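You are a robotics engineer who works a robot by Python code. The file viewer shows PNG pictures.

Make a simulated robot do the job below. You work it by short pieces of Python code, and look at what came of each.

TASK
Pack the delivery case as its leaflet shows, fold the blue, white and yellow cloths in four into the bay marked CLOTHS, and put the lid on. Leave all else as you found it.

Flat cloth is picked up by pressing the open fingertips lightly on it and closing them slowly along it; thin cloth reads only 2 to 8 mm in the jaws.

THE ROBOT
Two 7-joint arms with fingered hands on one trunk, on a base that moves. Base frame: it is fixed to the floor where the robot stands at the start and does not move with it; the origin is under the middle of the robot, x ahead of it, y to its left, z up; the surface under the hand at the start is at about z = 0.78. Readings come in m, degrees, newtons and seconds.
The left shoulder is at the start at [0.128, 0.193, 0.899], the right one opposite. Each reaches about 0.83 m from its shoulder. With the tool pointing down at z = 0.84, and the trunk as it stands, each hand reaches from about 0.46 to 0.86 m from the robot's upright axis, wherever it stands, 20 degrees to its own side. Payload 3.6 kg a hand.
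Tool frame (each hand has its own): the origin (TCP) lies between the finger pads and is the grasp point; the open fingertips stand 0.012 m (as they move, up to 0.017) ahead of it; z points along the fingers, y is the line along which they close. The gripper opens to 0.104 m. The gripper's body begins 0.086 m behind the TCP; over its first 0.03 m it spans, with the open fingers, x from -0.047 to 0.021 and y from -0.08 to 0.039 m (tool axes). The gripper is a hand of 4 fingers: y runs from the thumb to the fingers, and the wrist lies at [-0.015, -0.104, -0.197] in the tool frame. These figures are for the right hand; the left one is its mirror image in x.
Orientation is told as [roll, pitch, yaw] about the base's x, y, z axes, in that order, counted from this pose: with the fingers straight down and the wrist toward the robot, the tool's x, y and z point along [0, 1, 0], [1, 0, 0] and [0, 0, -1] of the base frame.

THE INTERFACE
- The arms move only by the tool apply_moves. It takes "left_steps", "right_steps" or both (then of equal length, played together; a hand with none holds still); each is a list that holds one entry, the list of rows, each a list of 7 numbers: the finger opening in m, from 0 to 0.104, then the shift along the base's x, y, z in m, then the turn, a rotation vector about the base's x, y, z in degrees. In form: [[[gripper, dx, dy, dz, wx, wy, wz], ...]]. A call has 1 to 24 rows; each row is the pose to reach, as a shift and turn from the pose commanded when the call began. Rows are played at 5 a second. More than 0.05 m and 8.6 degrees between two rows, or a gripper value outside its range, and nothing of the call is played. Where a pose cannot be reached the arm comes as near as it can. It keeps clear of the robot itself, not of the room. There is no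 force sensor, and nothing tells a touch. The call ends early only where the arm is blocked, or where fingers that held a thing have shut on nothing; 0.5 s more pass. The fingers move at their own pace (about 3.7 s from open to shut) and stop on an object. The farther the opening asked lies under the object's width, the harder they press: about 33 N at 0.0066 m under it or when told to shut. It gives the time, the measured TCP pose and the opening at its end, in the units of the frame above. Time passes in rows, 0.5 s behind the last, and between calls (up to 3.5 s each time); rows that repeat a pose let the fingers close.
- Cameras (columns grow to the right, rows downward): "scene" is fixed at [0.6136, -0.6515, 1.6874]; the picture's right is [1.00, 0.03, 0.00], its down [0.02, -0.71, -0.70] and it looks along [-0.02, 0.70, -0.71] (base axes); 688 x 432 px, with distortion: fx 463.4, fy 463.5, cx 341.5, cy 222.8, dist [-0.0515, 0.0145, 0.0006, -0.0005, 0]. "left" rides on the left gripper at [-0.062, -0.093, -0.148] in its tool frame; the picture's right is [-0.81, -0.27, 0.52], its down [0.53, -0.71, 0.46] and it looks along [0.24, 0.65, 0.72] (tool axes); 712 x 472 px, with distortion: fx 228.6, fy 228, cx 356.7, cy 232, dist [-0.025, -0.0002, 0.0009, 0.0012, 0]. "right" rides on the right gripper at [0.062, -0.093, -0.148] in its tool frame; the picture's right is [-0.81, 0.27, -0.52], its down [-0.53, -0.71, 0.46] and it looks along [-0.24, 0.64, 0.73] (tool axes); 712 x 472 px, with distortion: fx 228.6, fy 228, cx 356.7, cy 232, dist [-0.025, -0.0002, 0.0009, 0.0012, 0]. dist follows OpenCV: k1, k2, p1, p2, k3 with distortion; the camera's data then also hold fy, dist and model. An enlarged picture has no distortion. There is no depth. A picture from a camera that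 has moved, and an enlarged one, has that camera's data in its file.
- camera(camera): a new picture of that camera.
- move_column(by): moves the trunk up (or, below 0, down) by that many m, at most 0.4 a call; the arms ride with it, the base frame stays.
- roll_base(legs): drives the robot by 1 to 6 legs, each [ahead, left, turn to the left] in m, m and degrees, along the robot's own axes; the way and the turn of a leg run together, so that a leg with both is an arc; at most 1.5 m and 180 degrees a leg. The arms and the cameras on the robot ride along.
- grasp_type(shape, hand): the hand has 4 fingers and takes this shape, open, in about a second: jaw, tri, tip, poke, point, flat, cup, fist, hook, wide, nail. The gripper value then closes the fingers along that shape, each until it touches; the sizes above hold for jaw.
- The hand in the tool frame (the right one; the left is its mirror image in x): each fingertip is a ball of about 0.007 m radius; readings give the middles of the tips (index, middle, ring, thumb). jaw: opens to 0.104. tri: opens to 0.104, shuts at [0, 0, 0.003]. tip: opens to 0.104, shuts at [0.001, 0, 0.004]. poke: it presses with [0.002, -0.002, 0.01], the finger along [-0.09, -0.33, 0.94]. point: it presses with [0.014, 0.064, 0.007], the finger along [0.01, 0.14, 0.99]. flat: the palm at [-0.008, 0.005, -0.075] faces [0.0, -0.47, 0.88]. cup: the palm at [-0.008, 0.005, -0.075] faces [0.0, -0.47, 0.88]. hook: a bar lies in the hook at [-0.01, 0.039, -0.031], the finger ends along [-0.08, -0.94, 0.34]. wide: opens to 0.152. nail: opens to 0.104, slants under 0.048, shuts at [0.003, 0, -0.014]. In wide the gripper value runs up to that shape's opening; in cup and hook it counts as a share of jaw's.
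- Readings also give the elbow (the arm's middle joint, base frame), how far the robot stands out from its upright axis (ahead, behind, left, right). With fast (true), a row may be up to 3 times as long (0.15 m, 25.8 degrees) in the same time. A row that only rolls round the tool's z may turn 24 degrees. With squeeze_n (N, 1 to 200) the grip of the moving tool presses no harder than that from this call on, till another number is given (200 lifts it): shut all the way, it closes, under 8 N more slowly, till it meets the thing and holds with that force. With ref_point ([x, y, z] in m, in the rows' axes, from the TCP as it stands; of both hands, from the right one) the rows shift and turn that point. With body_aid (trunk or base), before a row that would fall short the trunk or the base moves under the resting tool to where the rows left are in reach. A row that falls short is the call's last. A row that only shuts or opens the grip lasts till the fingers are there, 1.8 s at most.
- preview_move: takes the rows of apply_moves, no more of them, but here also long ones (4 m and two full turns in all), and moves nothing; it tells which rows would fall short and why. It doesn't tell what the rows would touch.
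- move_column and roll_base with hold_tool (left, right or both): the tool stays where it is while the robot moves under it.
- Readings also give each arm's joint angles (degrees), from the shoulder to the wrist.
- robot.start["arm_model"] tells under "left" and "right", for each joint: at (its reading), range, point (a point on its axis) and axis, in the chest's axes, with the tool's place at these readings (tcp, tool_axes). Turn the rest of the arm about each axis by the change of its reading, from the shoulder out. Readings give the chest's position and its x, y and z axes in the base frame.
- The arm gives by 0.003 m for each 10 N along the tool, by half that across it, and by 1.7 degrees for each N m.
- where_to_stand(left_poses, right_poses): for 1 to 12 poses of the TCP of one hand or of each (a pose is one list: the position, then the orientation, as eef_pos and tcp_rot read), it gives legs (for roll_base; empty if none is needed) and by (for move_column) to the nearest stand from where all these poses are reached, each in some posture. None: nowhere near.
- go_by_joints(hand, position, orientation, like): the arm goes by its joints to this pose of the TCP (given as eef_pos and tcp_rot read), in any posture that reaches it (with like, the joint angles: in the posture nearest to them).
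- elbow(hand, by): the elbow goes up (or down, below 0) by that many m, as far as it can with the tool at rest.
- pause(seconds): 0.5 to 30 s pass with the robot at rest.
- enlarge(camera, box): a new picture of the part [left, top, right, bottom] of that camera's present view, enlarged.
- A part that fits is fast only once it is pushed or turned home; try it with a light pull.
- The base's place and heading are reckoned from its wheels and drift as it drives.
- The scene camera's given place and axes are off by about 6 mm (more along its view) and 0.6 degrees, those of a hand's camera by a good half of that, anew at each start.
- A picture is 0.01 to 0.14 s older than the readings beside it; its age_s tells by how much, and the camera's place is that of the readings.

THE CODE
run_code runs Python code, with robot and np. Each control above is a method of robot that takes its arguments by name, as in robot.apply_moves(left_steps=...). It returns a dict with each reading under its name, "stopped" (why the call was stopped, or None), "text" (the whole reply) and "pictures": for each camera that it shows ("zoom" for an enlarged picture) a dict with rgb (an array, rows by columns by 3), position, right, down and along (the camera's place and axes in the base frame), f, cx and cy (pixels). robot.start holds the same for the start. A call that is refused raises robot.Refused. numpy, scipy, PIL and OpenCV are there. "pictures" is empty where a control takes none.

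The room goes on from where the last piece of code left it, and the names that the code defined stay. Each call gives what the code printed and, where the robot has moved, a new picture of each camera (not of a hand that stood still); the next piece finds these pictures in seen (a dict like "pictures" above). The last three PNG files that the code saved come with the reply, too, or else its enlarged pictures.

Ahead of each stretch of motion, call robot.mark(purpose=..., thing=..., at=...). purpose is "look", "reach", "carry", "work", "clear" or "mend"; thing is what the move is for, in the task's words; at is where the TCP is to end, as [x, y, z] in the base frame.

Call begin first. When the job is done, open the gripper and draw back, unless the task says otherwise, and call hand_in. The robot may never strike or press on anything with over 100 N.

Request:
begin()

```text
The code runs in /workdir/runs/start0.
clock: 0.0
left_eef_pos: [0.5138, 0.2659, 1.0409]
left_tcp_rot: [0.0, 0.1, 0.0]
left_width: 0.1037
left_shape: jaw
left_fingertips: [[-0.006, 0.0583, 0.0035], [0.0106, 0.0587, 0.0038], [0.0278, 0.0599, -0.0001], [0.0004, -0.0595, 0.0026]]
left_joint angles: [165.7, 54.3, -64.9, 94.9, 89.1, -111.6, 39.9]
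left_elbow: [0.294, 0.43, 1.019]
right_eef_pos: [0.5378, -0.2306, 1.0024]
right_tcp_rot: [0.1, 0.0, -0.1]
right_width: 0.1037
right_shape: jaw
right_fingertips: [[0.0058, 0.058, 0.0029], [-0.0107, 0.0591, 0.0038], [-0.0279, 0.0589, 0.0001], [-0.0003, -0.0594, 0.0022]]
right_joint angles: [159.6, 52.2, -65.3, 99.9, -93.7, 107.2, -134.1]
right_elbow: [0.313, -0.423, 1.005]
trunk travel left (down, up): [-0.135, 0.401]
robot x, y, heading: [0.0012, -0.0019, 0.2]
stands out: [0.61, 0.3, 0.5, 0.5]
chest position: [0.1139, -0.0, 0.9131]
chest axes: [[0.7289, 0.0, -0.6846], [0.0, 1.0, 0.0], [0.6846, 0.0, 0.7289]]
at 0 s; pictures: scene, right, left
```

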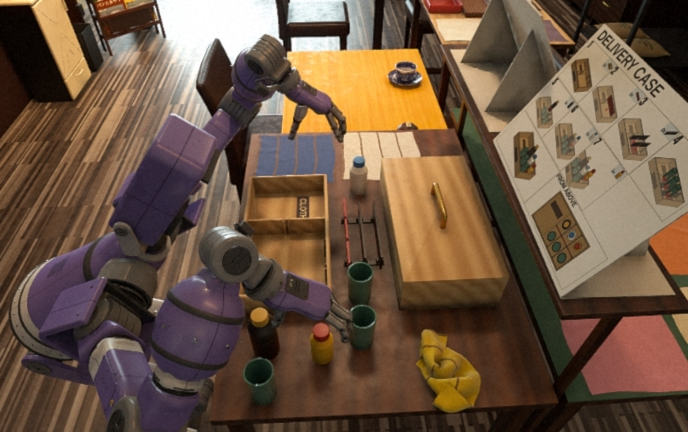

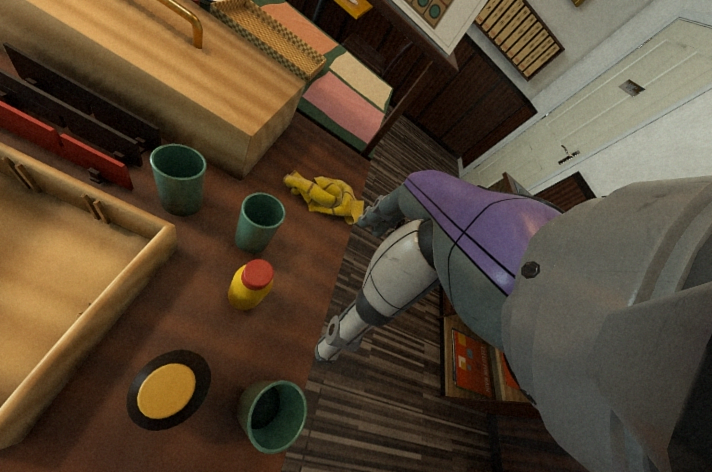

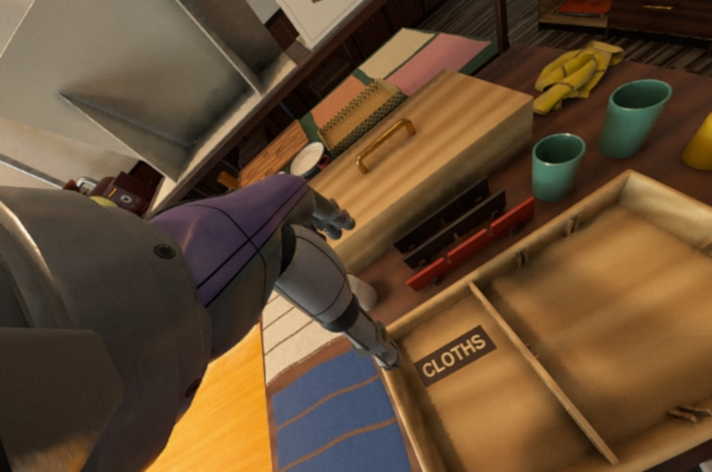

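```python
from PIL import Image
import json
def save(p,name):
    Image.fromarray(np.asarray(p['rgb']).astype(np.uint8)).save(name)
r=robot.enlarge(camera='scene',box=[490,20,688,300]); save(r['pictures']['zoom'],'leaf.png'); print(r['pictures']['zoom']['rgb'].shape)
r=robot.enlarge(camera='scene',box=[230,120,450,290]); save(r['pictures']['zoom'],'z1.png')
r=robot.enlarge(camera='scene',box=[220,250,500,430]); save(r['pictures']['zoom'],'z2.png')
print(robot.start.keys())
print({k:v for k,v in r['pictures']['zoom'].items() if k!='rgb'})
print(robot.start['arm_model'])
```

```text
(433, 688, 3)
dict_keys(['stopped', 'text', 'clock', 'left_eef_pos', 'left_tcp_rot', 'left_width', 'left_shape', 'left_fingertips', 'left_joint angles', 'left_elbow', 'right_eef_pos', 'right_tcp_rot', 'right_width', 'right_shape', 'right_fingertips', 'right_joint angles', 'right_elbow', 'trunk travel left (down, up)', 'robot x, y, heading', 'stands out', 'chest position', 'chest axes', 'pictures', 'arm_model'])
{'position': array([ 0.6136, -0.6515,  1.6874]), 'right': array([0.9995, 0.0323, 0.    ]), 'down': array([ 0.0231, -0.7146, -0.6992]), 'along': array([-0.0226,  0.6988, -0.7149]), 'f': 1096.6, 'cx': 298.9, 'cy': -64.4, 'age_s': 0.025}
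{'left': {'at': [165.66, 54.27, -64.92, 94.93, 89.11, -111.58, 39.94], 'range': [[-66.0, 170.0], [-23.0, 147.0], [-147.0, 147.0], [2.0, 144.0], [-164.0, 164.0], [-115.0, 115.0], [-172.0, 172.0]], 'point': [[0.02, 0.1246, 0.0], [0.02, 0.1926, 0.0], [0.0335, 0.2686, 0.053], [0.0585, 0.4305, 0.2004], [0.04, 0.3977, 0.2894], [-0.007, 0.2808, 0.4393], [0.0471, 0.2808, 0.4299]], 'axis': [[0.0, -1.0, 0.0], [-0.9688, 0.0, 0.2477], [-0.1447, -0.8118, -0.5658], [0.9627, -0.2475, 0.109], [0.2401, 0.5968, -0.7656], [-0.1095, -0.767, -0.6322], [-0.9852, -0.0004, 0.1711]], 'slides': [False, False, False, False, False, False, False], 'tcp': [0.204, 0.2659, 0.3669], 'tool_axes': [[-0.0004, 1.0, -0.0003], [0.7296, 0.0005, 0.6839], [0.6839, 0.0001, -0.7296]]}, 'right': {'at': [159.65, 52.19, -65.26, 99.86, -93.71, 107.16, -134.08], 'range': [[-66.0, 170.0], [-23.0, 147.0], [-147.0, 147.0], [2.0, 144.0], [-164.0, 164.0], [-115.0, 115.0], [-172.0, 172.0]], 'point': [[0.02, -0.1246, 0.0], [0.02, -0.1926, 0.0], [0.04, -0.2666, 0.0538], [0.0824, -0.4229, 0.2032], [0.0715, -0.3798, 0.289], [0.0368, -0.2458, 0.4276], [0.0909, -0.2458, 0.4182]], 'axis': [[0.0, -1.0, 0.0], [0.9376, 0.0, -0.3478], [0.2132, -0.79, 0.5748], [-0.9665, -0.2565, 0.0059], [-0.1772, 0.6839, 0.7077], [-0.1227, 0.6982, -0.7053], [0.9853, 0.0006, -0.1708]], 'slides': [False, False, False, False, False, False, False], 'tcp': [0.2479, -0.2306, 0.3553], 'tool_axes': [[0.0, 1.0, 0.0035], [0.7294, -0.0024, 0.6841], [0.6841, 0.0025, -0.7294]]}}
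at 0 s; pictures: leaf.png, z1.png, z2.png
```

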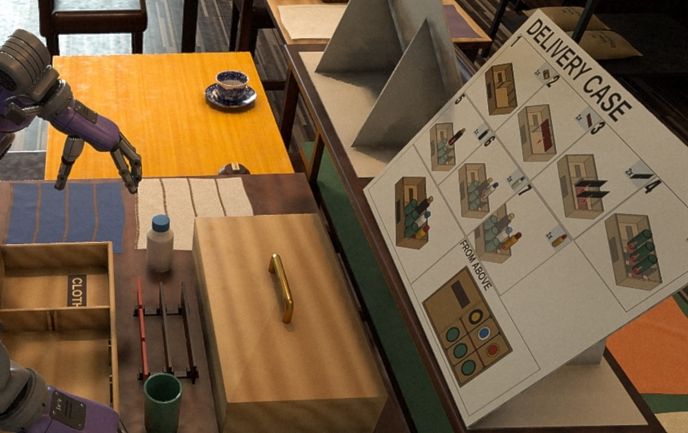

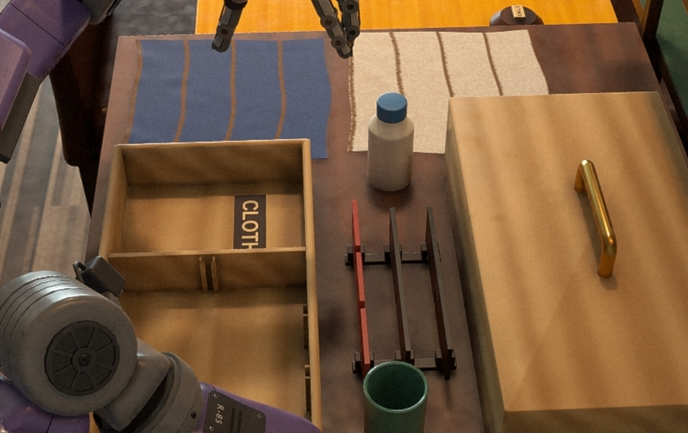

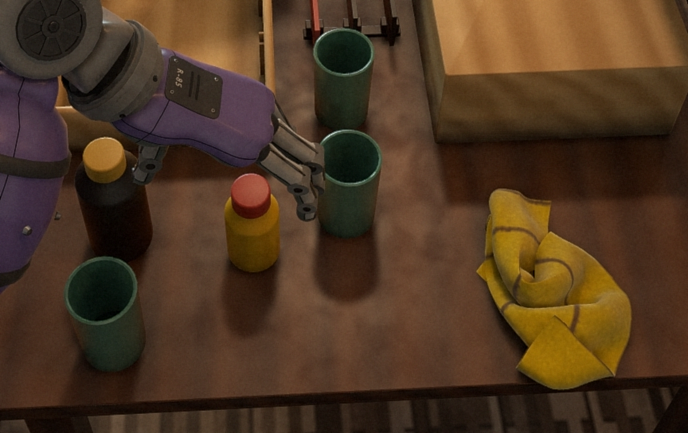

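```python
import cv2
def proj(p,X):
    X=np.atleast_2d(np.asarray(X,float))-p['position']
    x=X@p['right']/(X@p['along']); y=X@p['down']/(X@p['along'])
    d=p.get('dist',None)
    if d is not None:
        k1,k2,p1,p2,k3=d; r2=x*x+y*y; s=1+k1*r2+k2*r2**2+k3*r2**3
        x,y=x*s+2*p1*x*y+p2*(r2+2*x*x), y*s+p1*(r2+2*y*y)+2*p2*x*y
    return np.stack([p['f']*x+p['cx'],p.get('fy',p['f'])*y+p['cy']],1)
def ray(p,uv):
    uv=np.atleast_2d(np.asarray(uv,float))
    d=p.get('dist',None)
    if d is not None:
        K=np.array([[p['f'],0,p['cx']],[0,p.get('fy',p['f']),p['cy']],[0,0,1]])
        n=cv2.undistortPoints(uv.reshape(-1,1,2),K,np.array(d,float)).reshape(-1,2)
    else:
        n=np.stack([(uv[:,0]-p['cx'])/p['f'],(uv[:,1]-p['cy'])/p['f']],1)
    D=n[:,:1]*p['right']+n[:,1:]*p['down']+p['along']
    return D/np.linalg.norm(D,axis=1)[:,None]
def atz(p,uv,z):
    D=ray(p,uv); t=(z-p['position'][2])/D[:,2]
    return p['position']+D*t[:,None]
def tri(obs):
    A=np.zeros((3,3));b=np.zeros(3);L=[]
    for p,uv in obs:
        d=ray(p,uv)[0];M=np.eye(3)-np.outer(d,d);A+=M;b+=M@p['position'];L.append((M,p['position']))
    X=np.linalg.solve(A,b)
    return X.round(4),[round(float(np.linalg.norm(M@(X-o))),4) for M,o in L]
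S0=robot.start['pictures']['scene'];R0=robot.start['pictures']['right'];L0=robot.start['pictures']['left']
print({k:v for k,v in S0.items() if k!='rgb'})
tiles=[]
for cy in [50,105,160,215,270]:
    for cx in [540,630]:
        r=robot.enlarge(camera='scene',box=[cx-57,cy-36,cx+57,cy+36]); tiles.append(r['pictures']['zoom'])
# leaflet corners in first enlarged
r=robot.enlarge(camera='scene',box=[490,20,688,300]); Z=r['pictures']['zoom']
print({k:v for k,v in Z.items() if k!='rgb'})
def rect(tiles,corners_dirs,W,H):
    pass
src=np.float32([[535,9],[770,232],[467,428],[364,189]])
W,H=1500,1100
Hm=cv2.getPerspectiveTransform(np.float32([[0,0],[W,0],[W,H],[0,H]]),src)
gx,gy=np.meshgrid(np.arange(W),np.arange(H))
uv=cv2.perspectiveTransform(np.float32(np.stack([gx,gy],-1).reshape(-1,1,2)),Hm).reshape(-1,2)
P=Z['position']+ray(Z,uv)
out=np.zeros((H,W,3),np.uint8)
for t in tiles:
    q=proj(t,P).astype(np.float32).reshape(H,W,2)
    m=(q[...,0]>1)&(q[...,0]<t['rgb'].shape[1]-2)&(q[...,1]>1)&(q[...,1]<t['rgb'].shape[0]-2)
    im=cv2.remap(np.asarray(t['rgb']).astype(np.uint8),q[...,0],q[...,1],cv2.INTER_CUBIC)
    out[m]=im[m]
Image.fromarray(out).save('leafrect.png')
```

```text
{'position': array([ 0.6136, -0.6515,  1.6874]), 'right': array([0.9995, 0.0323, 0.    ]), 'down': array([ 0.0231, -0.7146, -0.6992]), 'along': array([-0.0226,  0.6988, -0.7149]), 'f': 463.4, 'cx': 341.5, 'cy': 222.8, 'fy': 463.5, 'dist': array([-0.0515,  0.0145,  0.0006, -0.0005,  0.    ]), 'model': 'radial', 'age_s': 0.025}
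{'position': array([ 0.6136, -0.6515,  1.6874]), 'right': array([0.9995, 0.0323, 0.    ]), 'down': array([ 0.0231, -0.7146, -0.6992]), 'along': array([-0.0226,  0.6988, -0.7149]), 'f': 694.2, 'cx': 134.6, 'cy': 314.5, 'age_s': 0.025}
at 0 s; pictures: leafrect.png
```

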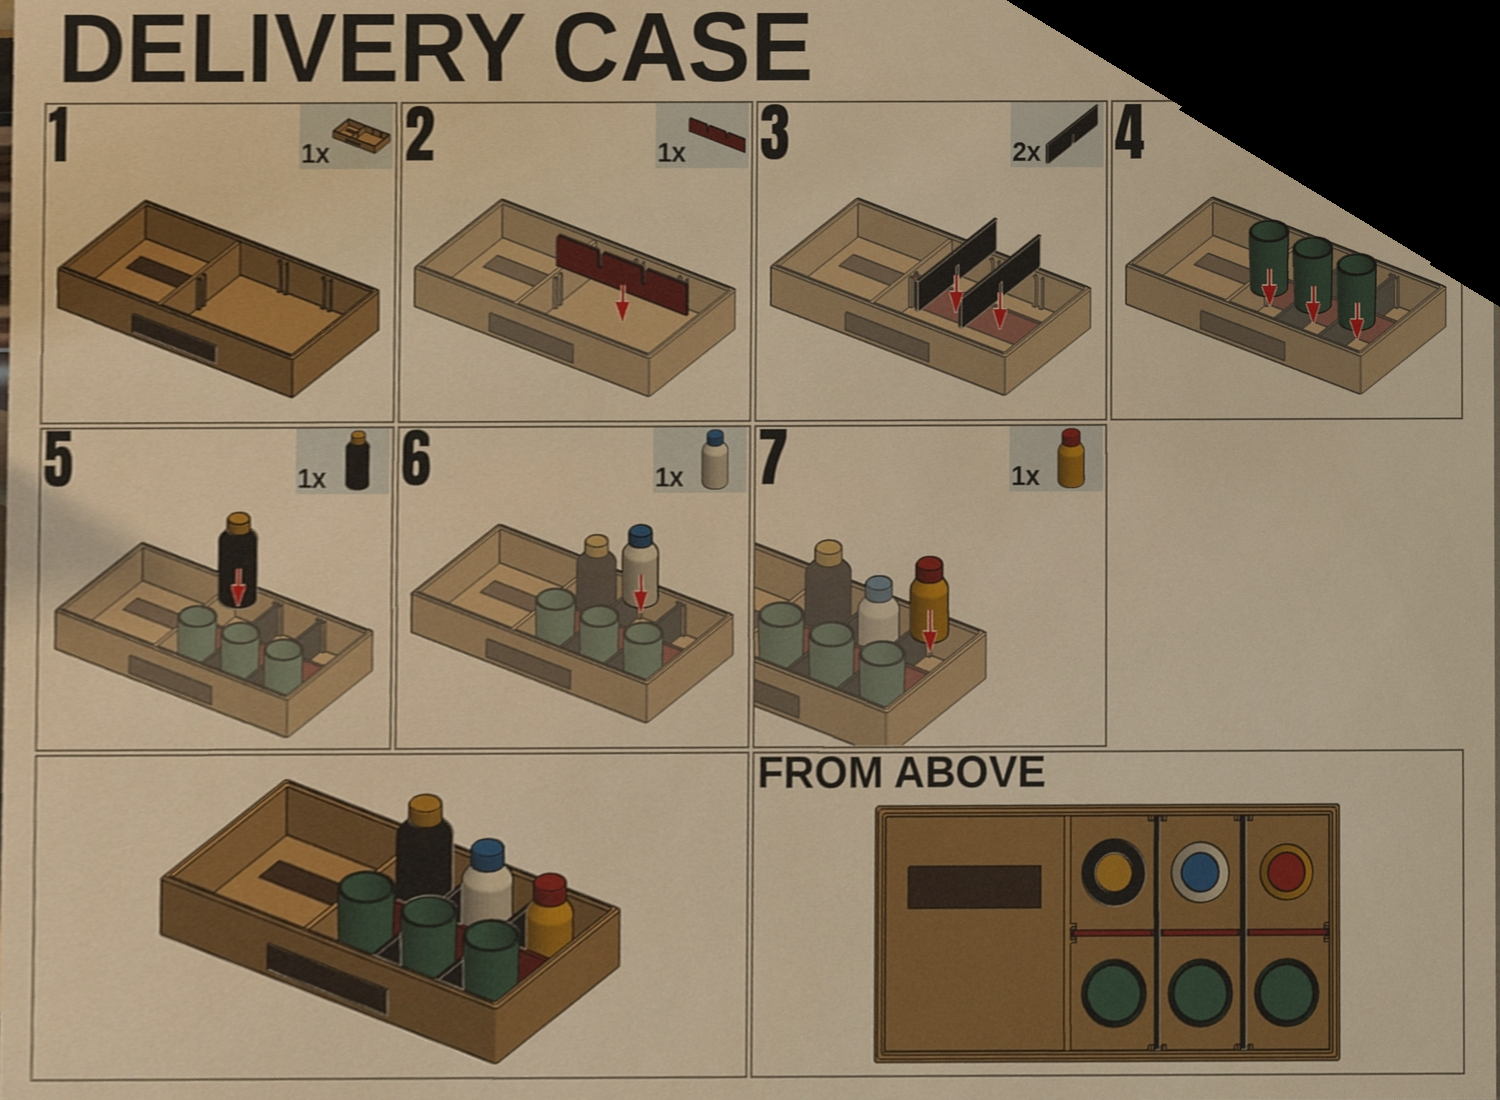

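```python
def enl(cam,box,name=None):
    z=robot.enlarge(camera=cam,box=list(box))['pictures']['zoom']
    if name: save(z,name)
    return z
A1=enl('left',[380,160,560,300],'a1.png')
A2=enl('right',[0,30,200,210],'a2.png')
A3=enl('scene',[310,190,420,280],'a3.png')
for a in (A1,A2,A3): print(a['rgb'].shape,a['f'])
```

```text
(475, 712, 3) 756.7
(475, 712, 3) 525.2
(433, 688, 3) 2227.5
at 0 s; pictures: a1.png, a2.png, a3.png
```

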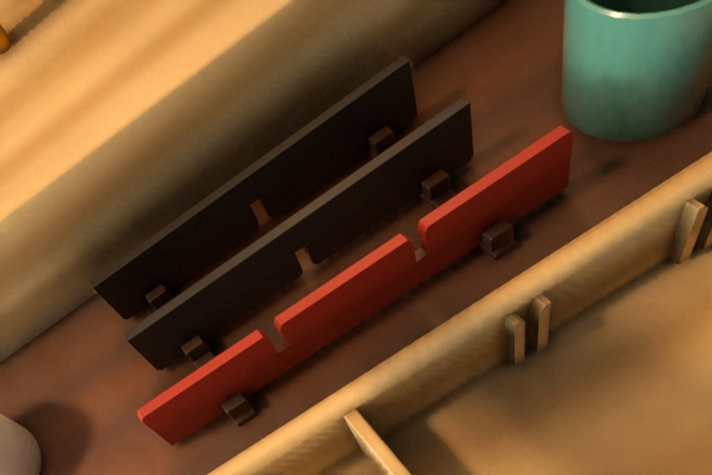

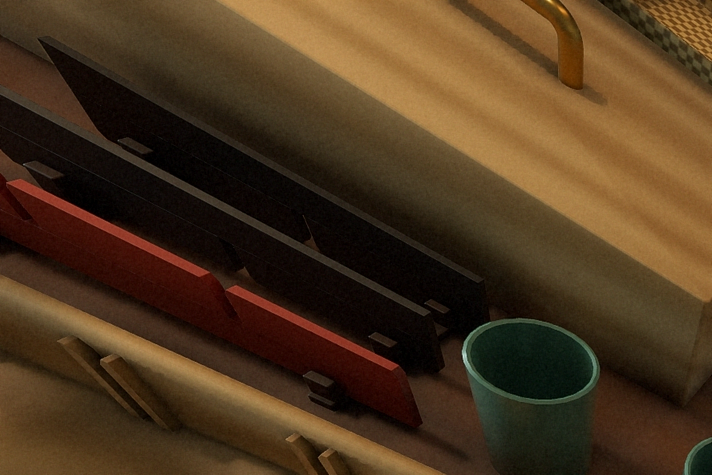

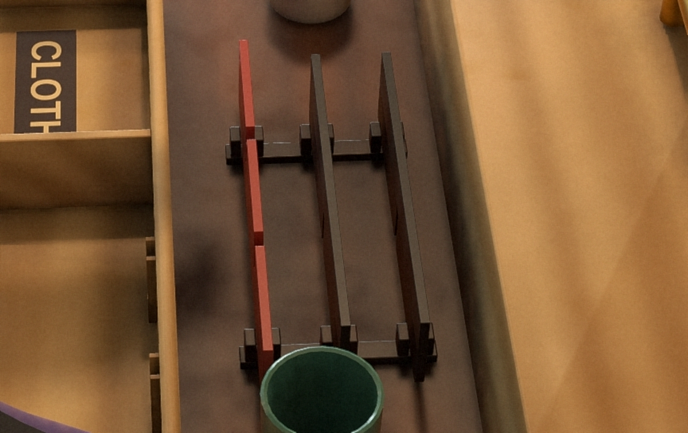

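```python
print('red +y',tri([(A1,(140,412)),(A3,(243,41))]))
print('red -y',tri([(A1,(567,128)),(A2,(401,368))]))
print('b1 +y',tri([(A1,(127,335)),(A3,(315,55))]))
print('b1 -y',tri([(A1,(466,100)),(A3,(345,325)),(A2,(428,313))]))
print('b2 +y',tri([(A1,(96,286)),(A3,(386,54)),(A2,(44,38))]))
print('b2 -y',tri([(A1,(406,60)),(A3,(423,323)),(A2,(480,281))]))
B1=enl('left',[370,160,712,472],'a1.png')
B2=enl('right',[0,130,330,472],'a2.png')
B3=enl('scene',[235,160,345,240],'a3.png')
```

```text
red +y (array([0.5876, 0.2755, 0.8306]), [0.0037, 0.0037])
red -y (array([0.6028, 0.0457, 0.8362]), [0.0018, 0.0018])
b1 +y (array([0.6285, 0.2634, 0.8319]), [0.0037, 0.0037])
b1 -y (array([0.6437, 0.0651, 0.8352]), [0.0036, 0.0038, 0.0011])
b2 +y (array([0.6667, 0.267 , 0.8332]), [0.0054, 0.0045, 0.0033])
b2 -y (array([0.6831, 0.0688, 0.8342]), [0.0034, 0.0034, 0.0013])
at 0 s; pictures: a1.png, a2.png, a3.png
```

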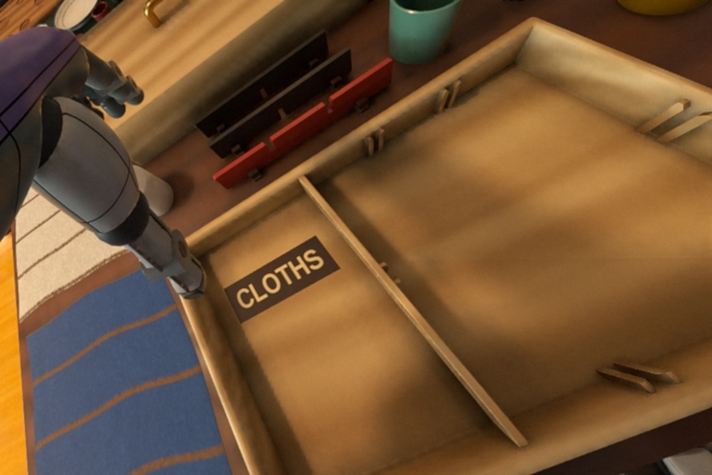

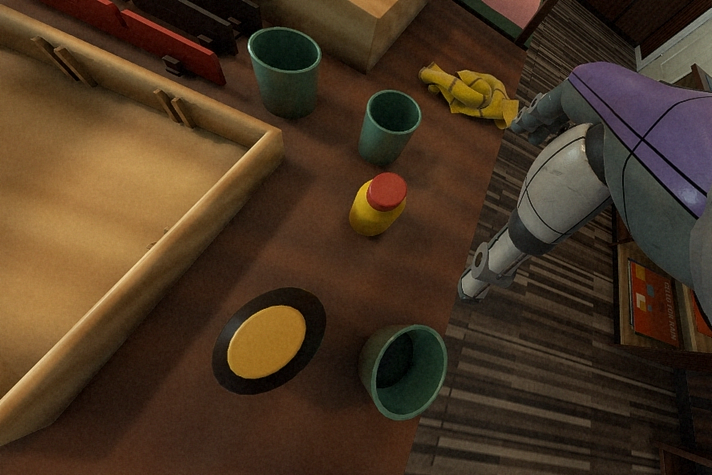

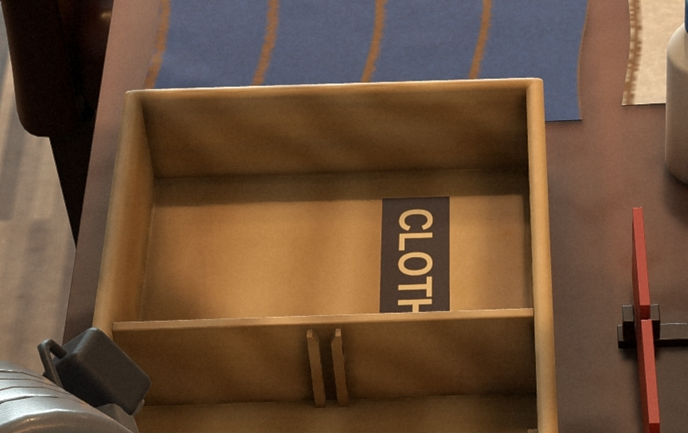

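```python
def mosaic(cam,x0,y0,x1,y1,w=150,h=94):
    T=[]
    nx=max(1,int(np.ceil((x1-x0-w)/(w*0.85)))+1); ny=max(1,int(np.ceil((y1-y0-h)/(h*0.85)))+1)
    for yy in np.linspace(y0,max(y0,y1-h),ny):
        for xx in np.linspace(x0,max(x0,x1-w),nx):
            T.append(enl(cam,[int(xx),int(yy),int(xx)+w,int(yy)+h]))
    return T
def sample(T,P,shape):
    H,W=shape
    out=np.zeros((H,W,3),np.uint8);best=np.full((H,W),-1e9)
    if isinstance(T,dict):T=[T]
    for t in T:
        q=proj(t,P).astype(np.float32).reshape(H,W,2)
        hh,ww=t['rgb'].shape[:2]
        sc=np.minimum(np.minimum(q[...,0],ww-1-q[...,0]),np.minimum(q[...,1],hh-1-q[...,1]))
        m=(sc>0)&(sc>best)&(((P-t['position'])@t['along']).reshape(H,W)>0)
        if not m.any(): continue
        im=cv2.remap(np.asarray(t['rgb']).astype(np.uint8),q[...,0],q[...,1],cv2.INTER_CUBIC)
        out[m]=im[m];best[m]=sc[m]
    return out
def top(T,z,xr,yr,res=0.001,name=None,grid=0.05,gain=1.0,marks=None):
    # image up = +x, left = +y
    H=int(round((xr[1]-xr[0])/res));W=int(round((yr[1]-yr[0])/res))
    gx,gy=np.meshgrid(np.arange(W),np.arange(H))
    P=np.stack([xr[1]-gy*res,yr[1]-gx*res,np.full(gx.shape,z)],-1).reshape(-1,3)
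    out=sample(T,P,(H,W))
    out=(255*(out/255.)**(1/gain)).astype(np.uint8)
    if grid:
        ov=out.copy()
        for x in np.arange(np.ceil(xr[0]/grid-1e-6)*grid,xr[1],grid):
            v=int(round((xr[1]-x)/res));cv2.line(ov,(0,v),(W,v),(0,255,255),1);cv2.putText(out,'%.2f'%x,(2,v-2),0,0.4,(255,255,255),1);cv2.putText(ov,'%.2f'%x,(2,v-2),0,0.4,(255,255,255),1)
        for y in np.arange(np.ceil(yr[0]/grid-1e-6)*grid,yr[1],grid):
            u=int(round((yr[1]-y)/res));cv2.line(ov,(u,0),(u,H),(0,255,255),1);cv2.putText(out,'%.2f'%y,(u+2,12),0,0.4,(255,255,255),1);cv2.putText(ov,'%.2f'%y,(u+2,12),0,0.4,(255,255,255),1)
        out=cv2.addWeighted(out,0.75,ov,0.25,0)
    if marks is not None:
        for m in marks: cv2.drawMarker(out,(int(round((yr[1]-m[1])/res)),int(round((xr[1]-m[0])/res))),(255,0,255),0,9,1)
    if name: Image.fromarray(out).save(name)
    return out
MS0=mosaic('scene',195,115,570,432)
ML0=mosaic('left',230,20,712,472,w=160,h=106)
MR0=mosaic('right',0,0,400,472,w=160,h=106)
top(MS0,0.78,(0.2,1.15),(-0.45,0.85),name='t1.png',gain=1.3)
top(ML0,0.78,(0.2,1.15),(-0.45,0.85),name='t2.png',gain=1.3)
top(MR0,0.78,(0.2,1.15),(-0.45,0.85),name='t3.png',gain=1.3);
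```

```text
at 0 s; pictures: t1.png, t2.png, t3.png
```

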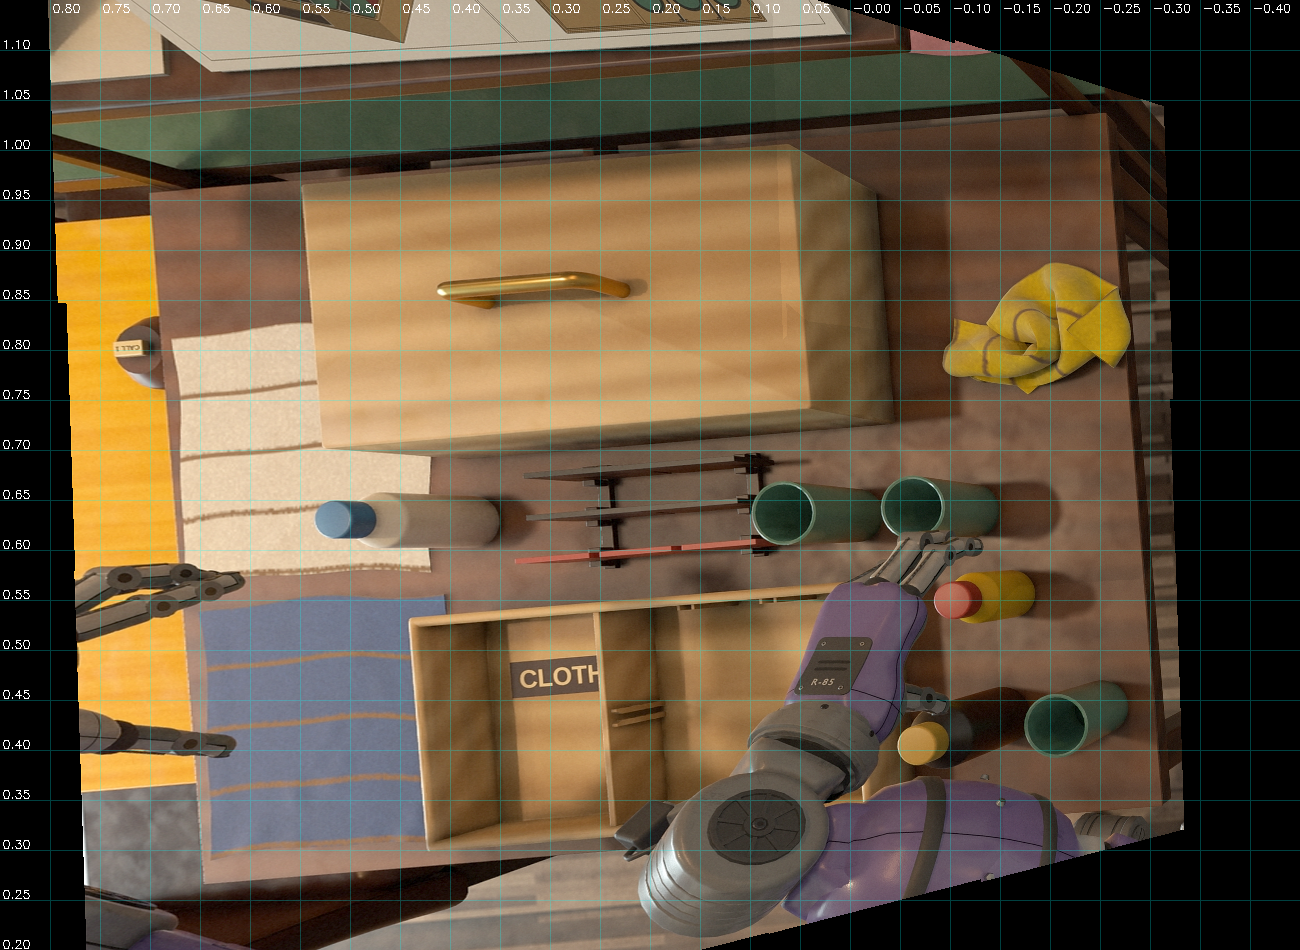

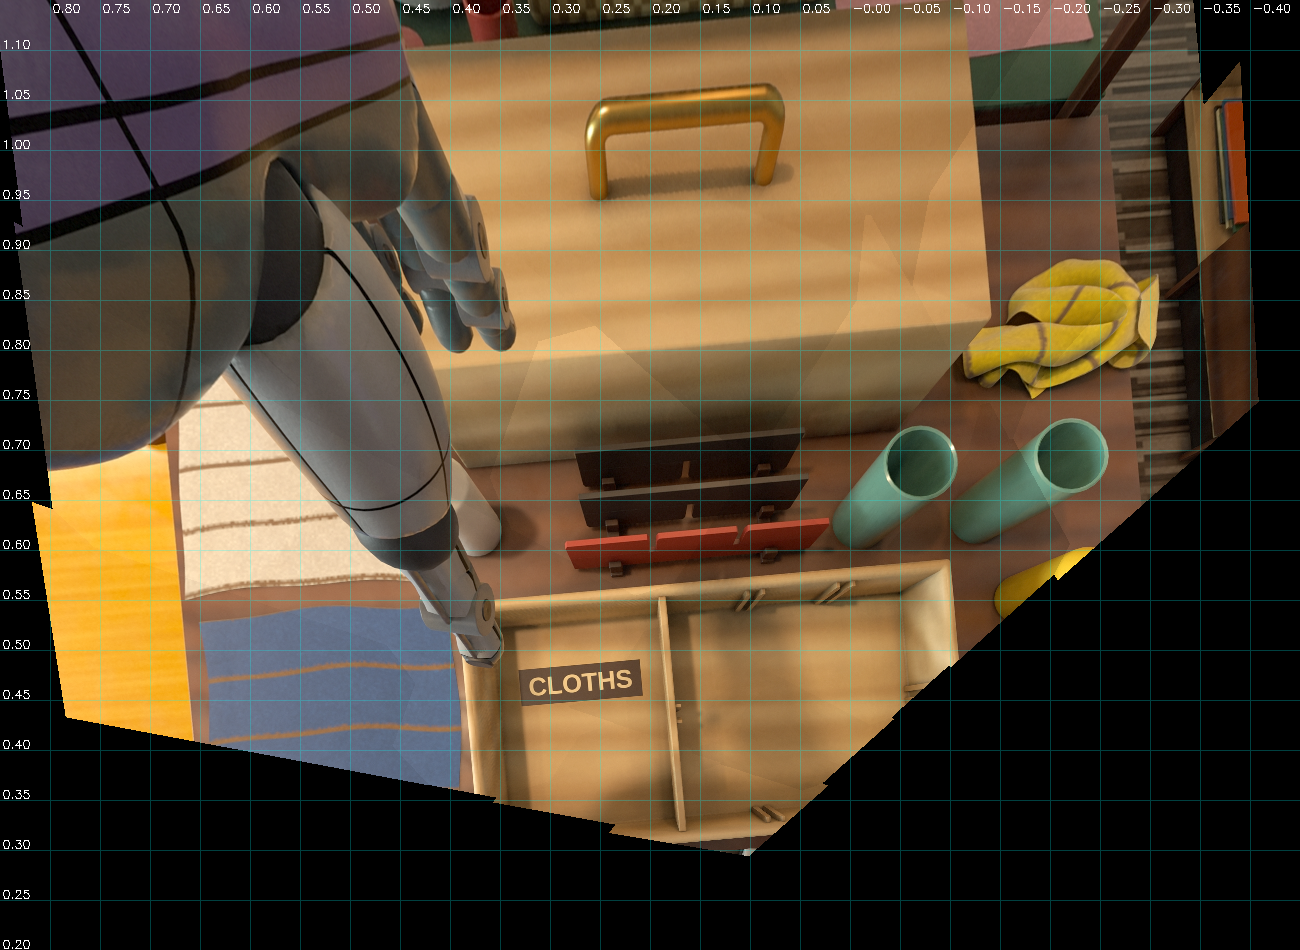

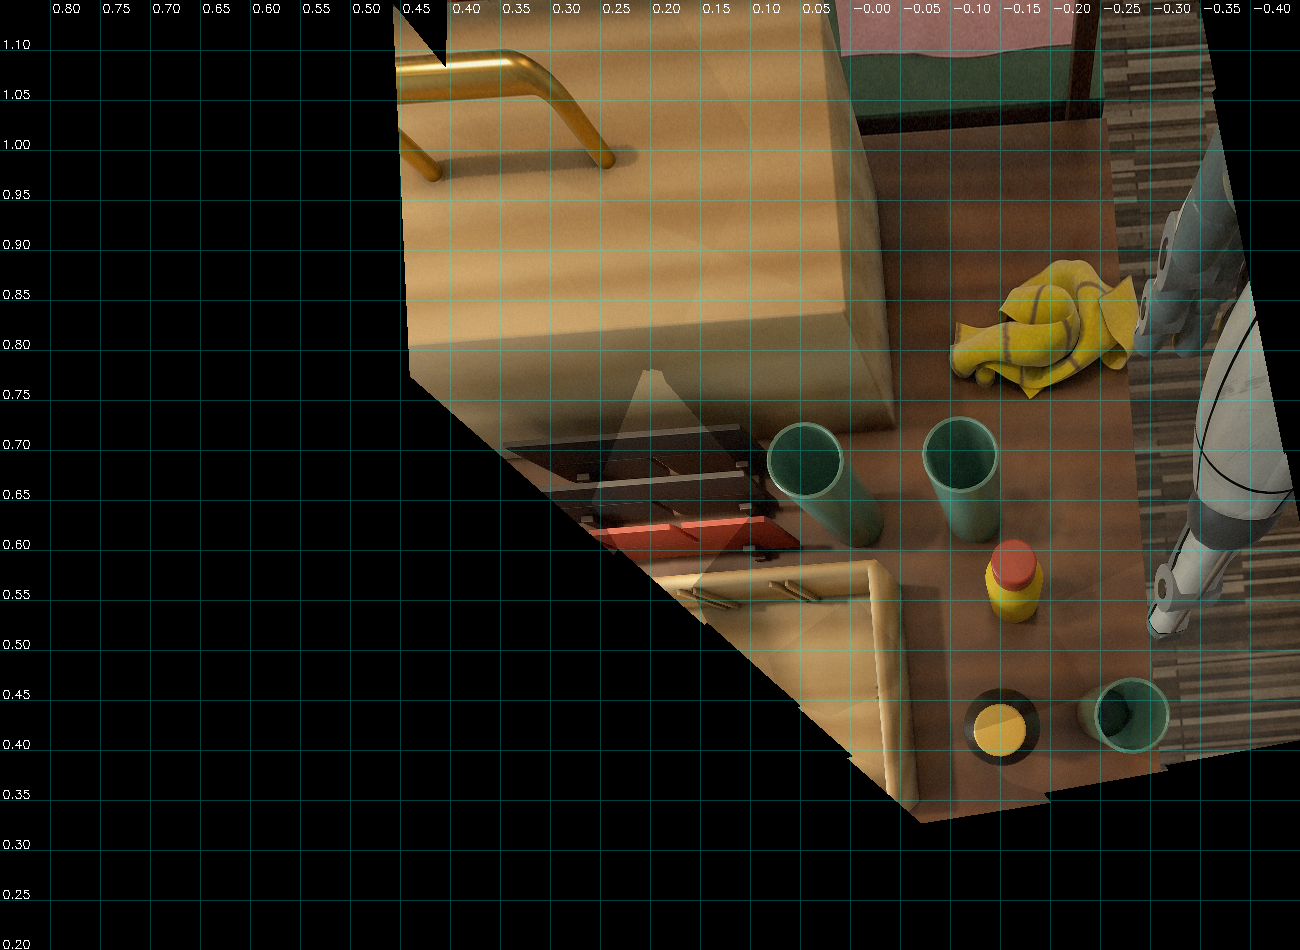

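```python
from scipy.optimize import least_squares
from scipy.spatial.transform import Rotation as Rot
def tv(u,v,xr=(0.2,1.15),yr=(-0.45,0.85),res=0.001,z=0.78): return np.array([xr[1]-v*res,yr[1]-u*res,z])
OBS={}  # name -> list of (camname, pic(told pose), dir in camera axes, station, sigma)
def camR(p): return np.stack([p['right'],p['down'],p['along']],1)
def addP(name,cam,p,X,st=0,sig=0.002):
    d=camR(p).T@(np.asarray(X)-p['position']); d/=np.linalg.norm(d)
    OBS.setdefault(name,[]).append((cam,p['position'].copy(),camR(p),d,st,sig))
pts={'tab':dict(S=(1107,113),L=(1105,116),R=(1104,118)),
'lidb':dict(S=(893,423),R=(895,429)),
'lidt':dict(S=(809,407),L=(990,318),R=(843,311)),
'hf1':dict(S=(622,291),L=(764,177),R=(607,160)),
'hf2':dict(S=(488,302),L=(598,192),R=(433,173)),
'lab1':dict(S=(510,662),L=(519,670)),'lab2':dict(S=(513,698),L=(522,706)),
'blue':dict(S=(199,612),L=(200,622)),
'ytip':dict(S=(1029,393),L=(1032,398),R=(1030,398)),
'cup1':dict(S=(783,513),L=(921,463),R=(805,460)),
'cup2':dict(S=(912,508),L=(1071,455),R=(961,454)),
'cup3':dict(S=(1056,725),R=(1132,715)),
'ycap':dict(S=(951,600),R=(1014,560)),
'dcap':dict(S=(917,744),R=(1000,730)),
'cFR':dict(L=(949,560),R=(877,560)),
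'parF':dict(S=(597,613),L=(662,598)),
'parN':dict(S=(614,824),L=(682,830)),
'red+':dict(S=(515,562),L=(566,544)),
'red-':dict(L=(828,521),R=(765,519)),
'b1+':dict(S=(527,518),L=(580,496)),
'b1-':dict(L=(807,481),R=(742,474)),
'b2+':dict(S=(525,476),L=(576,455),R=(502,444)),
'b2-':dict(L=(804,430),R=(739,427)),
}
for n,o in pts.items():
    for k,uv in o.items():
        addP(n,{'S':'scene','L':'left','R':'right'}[k],{'S':S0,'L':L0,'R':R0}[k],tv(*uv),sig=0.0015 if k=='S' else 0.003)
CAL={c:np.zeros(6) for c in('scene','left','right')}; ST={0:np.zeros(3)}
def corr(cam,pos,R,cal,st):
    R2=R@Rot.from_rotvec(cal[3:]).as_matrix(); p2=pos+R@cal[:3]
    if cam!='scene':
        Q=Rot.from_rotvec([0,0,st[2]]).as_matrix(); R2=Q@R2; p2=Q@p2+np.array([st[0],st[1],0])
    return p2,R2
PT={}
def bundle(verbose=True,zfix={}):
    names=[n for n in OBS if len(OBS[n])>1]; sts=sorted(k for k in ST if k!=0)
    x0=[CAL[c] for c in CAL]+[ST[k] for k in sts]
    for n in names:
        A=np.zeros((3,3));b=np.zeros(3)
        for cam,pos,R,d,st,sig in OBS[n]:
            p2,R2=corr(cam,pos,R,CAL[cam],ST[st]);D=R2@d;M=np.eye(3)-np.outer(D,D);A+=M;b+=M@p2
        x0.append(np.linalg.solve(A,b))
    x0=np.concatenate(x0)
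    def un(x):
        cal={c:x[6*i:6*i+6] for i,c in enumerate(CAL)}; s={0:np.zeros(3)}; s.update({k:x[18+3*i:21+3*i] for i,k in enumerate(sts)})
        return cal,s,x[18+3*len(sts):].reshape(-1,3)
    def f(x,det=False):
        cal,s,X=un(x);r=[];info={}
        for n,Xi in zip(names,X):
            for cam,pos,R,d,st,sig in OBS[n]:
                p2,R2=corr(cam,pos,R,cal[cam],s[st]);v=R2.T@(Xi-p2);dist=np.linalg.norm(v);e=(v/dist-d)
                r.extend(e/sig); info.setdefault(n,[]).append(round(float(np.linalg.norm(e)*dist*1000),1))
            if n in zfix: r.append((Xi[2]-zfix[n])/0.001)
        r.extend(cal['scene'][:3]/np.array([.004,.004,.007]));r.extend(cal['scene'][3:]/np.radians(.4))
        for c in('left','right'): r.extend(cal[c][:3]/.0022);r.extend(cal[c][3:]/np.radians(.25))
        for k in sts: r.extend(s[k]/np.array([.03,.03,.03]))
        return info if det else np.array(r)
    sol=least_squares(f,x0,loss='soft_l1',f_scale=2)
    cal,s,X=un(sol.x);CAL.update(cal);ST.update(s);info=f(sol.x,True)
    for n,Xi in zip(names,X):
        PT[n]=Xi
        if verbose: print(n,Xi.round(4),info[n])
    for c in CAL: print(c,(CAL[c][:3]*1000).round(1),np.degrees(CAL[c][3:]).round(2))
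    for k in sts: print('st',k,(ST[k][:2]*1000).round(1),np.degrees(ST[k][2]).round(2))
def fix(p,cam,st=0):
    if isinstance(p,list): return [fix(q,cam,st) for q in p]
    q=dict(p);p2,R2=corr(cam,p['position'],camR(p),CAL[cam],ST[st]);q['position']=p2;q['right'],q['down'],q['along']=R2.T;return q
bundle()
```

```text
tab [ 1.0334 -0.2548  0.778 ] [1.2, 1.4, 1.9]
lidb [ 0.7196 -0.0446  0.7802] [0.6, 0.4]
lidt [ 0.7195 -0.0451  0.8917] [0.6, 0.6, 0.6]
hf1 [0.821  0.1183 0.893 ] [0.5, 0.1, 0.6]
hf2 [0.8113 0.2382 0.8923] [0.6, 0.3, 0.2]
lab1 [0.4796 0.328  0.7907] [0.1, 0.0]
lab2 [0.4443 0.3251 0.7907] [0.6, 0.2]
blue [0.5274 0.642  0.7879] [0.7, 0.4]
ytip [ 0.7507 -0.1799  0.7807] [0.4, 0.6, 0.5]
cup1 [ 0.627  -0.0082  0.8731] [0.4, 0.0, 0.2]
cup2 [ 0.6325 -0.1243  0.8728] [0.6, 0.7, 0.4]
cup3 [ 0.4373 -0.2538  0.8717] [0.0, 0.0]
ycap [ 0.55   -0.1646  0.8812] [0.4, 0.1]
dcap [ 0.4288 -0.1563  0.9146] [0.7, 0.2]
cFR [ 0.564  -0.0512  0.8438] [0.1, 0.1]
parF [0.5332 0.1905 0.842 ] [0.1, 0.0]
parN [0.3363 0.1738 0.842 ] [0.3, 0.1]
red+ [0.5808 0.2726 0.8378] [0.6, 0.2]
red- [0.6015 0.0468 0.8354] [0.0, 0.0]
b1+ [0.6219 0.2606 0.8383] [0.1, 0.1]
b1- [0.6372 0.065  0.8364] [1.5, 1.5]
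b2+ [0.6604 0.2647 0.8363] [0.9, 1.6, 2.4]
b2- [0.6787 0.0681 0.8368] [0.3, 0.3]
scene [-3.   1.1 -4.3] [ 0.05 -0.28 -0.18]
left [-0.  -1.   0.6] [-0.01 -0.03  0.13]
right [-0.9 -0.3 -0.3] [-0.01  0.04 -0.27]
at 0 s; pictures: none, as the robot has not moved
```

```python
FS0=fix(MS0,'scene');FL0=fix(ML0,'left');FR0=fix(MR0,'right')
XR=(0.28,0.72);YR=(-0.12,0.42)
top(FS0,0.843,XR,YR,res=0.0004,name='t1.png',gain=1.3)
top(FL0,0.843,XR,YR,res=0.0004,name='t2.png',gain=1.3)
top(FR0,0.843,XR,YR,res=0.0004,name='t3.png',gain=1.3);
```

```text
at 0 s; pictures: t1.png, t2.png, t3.png
```

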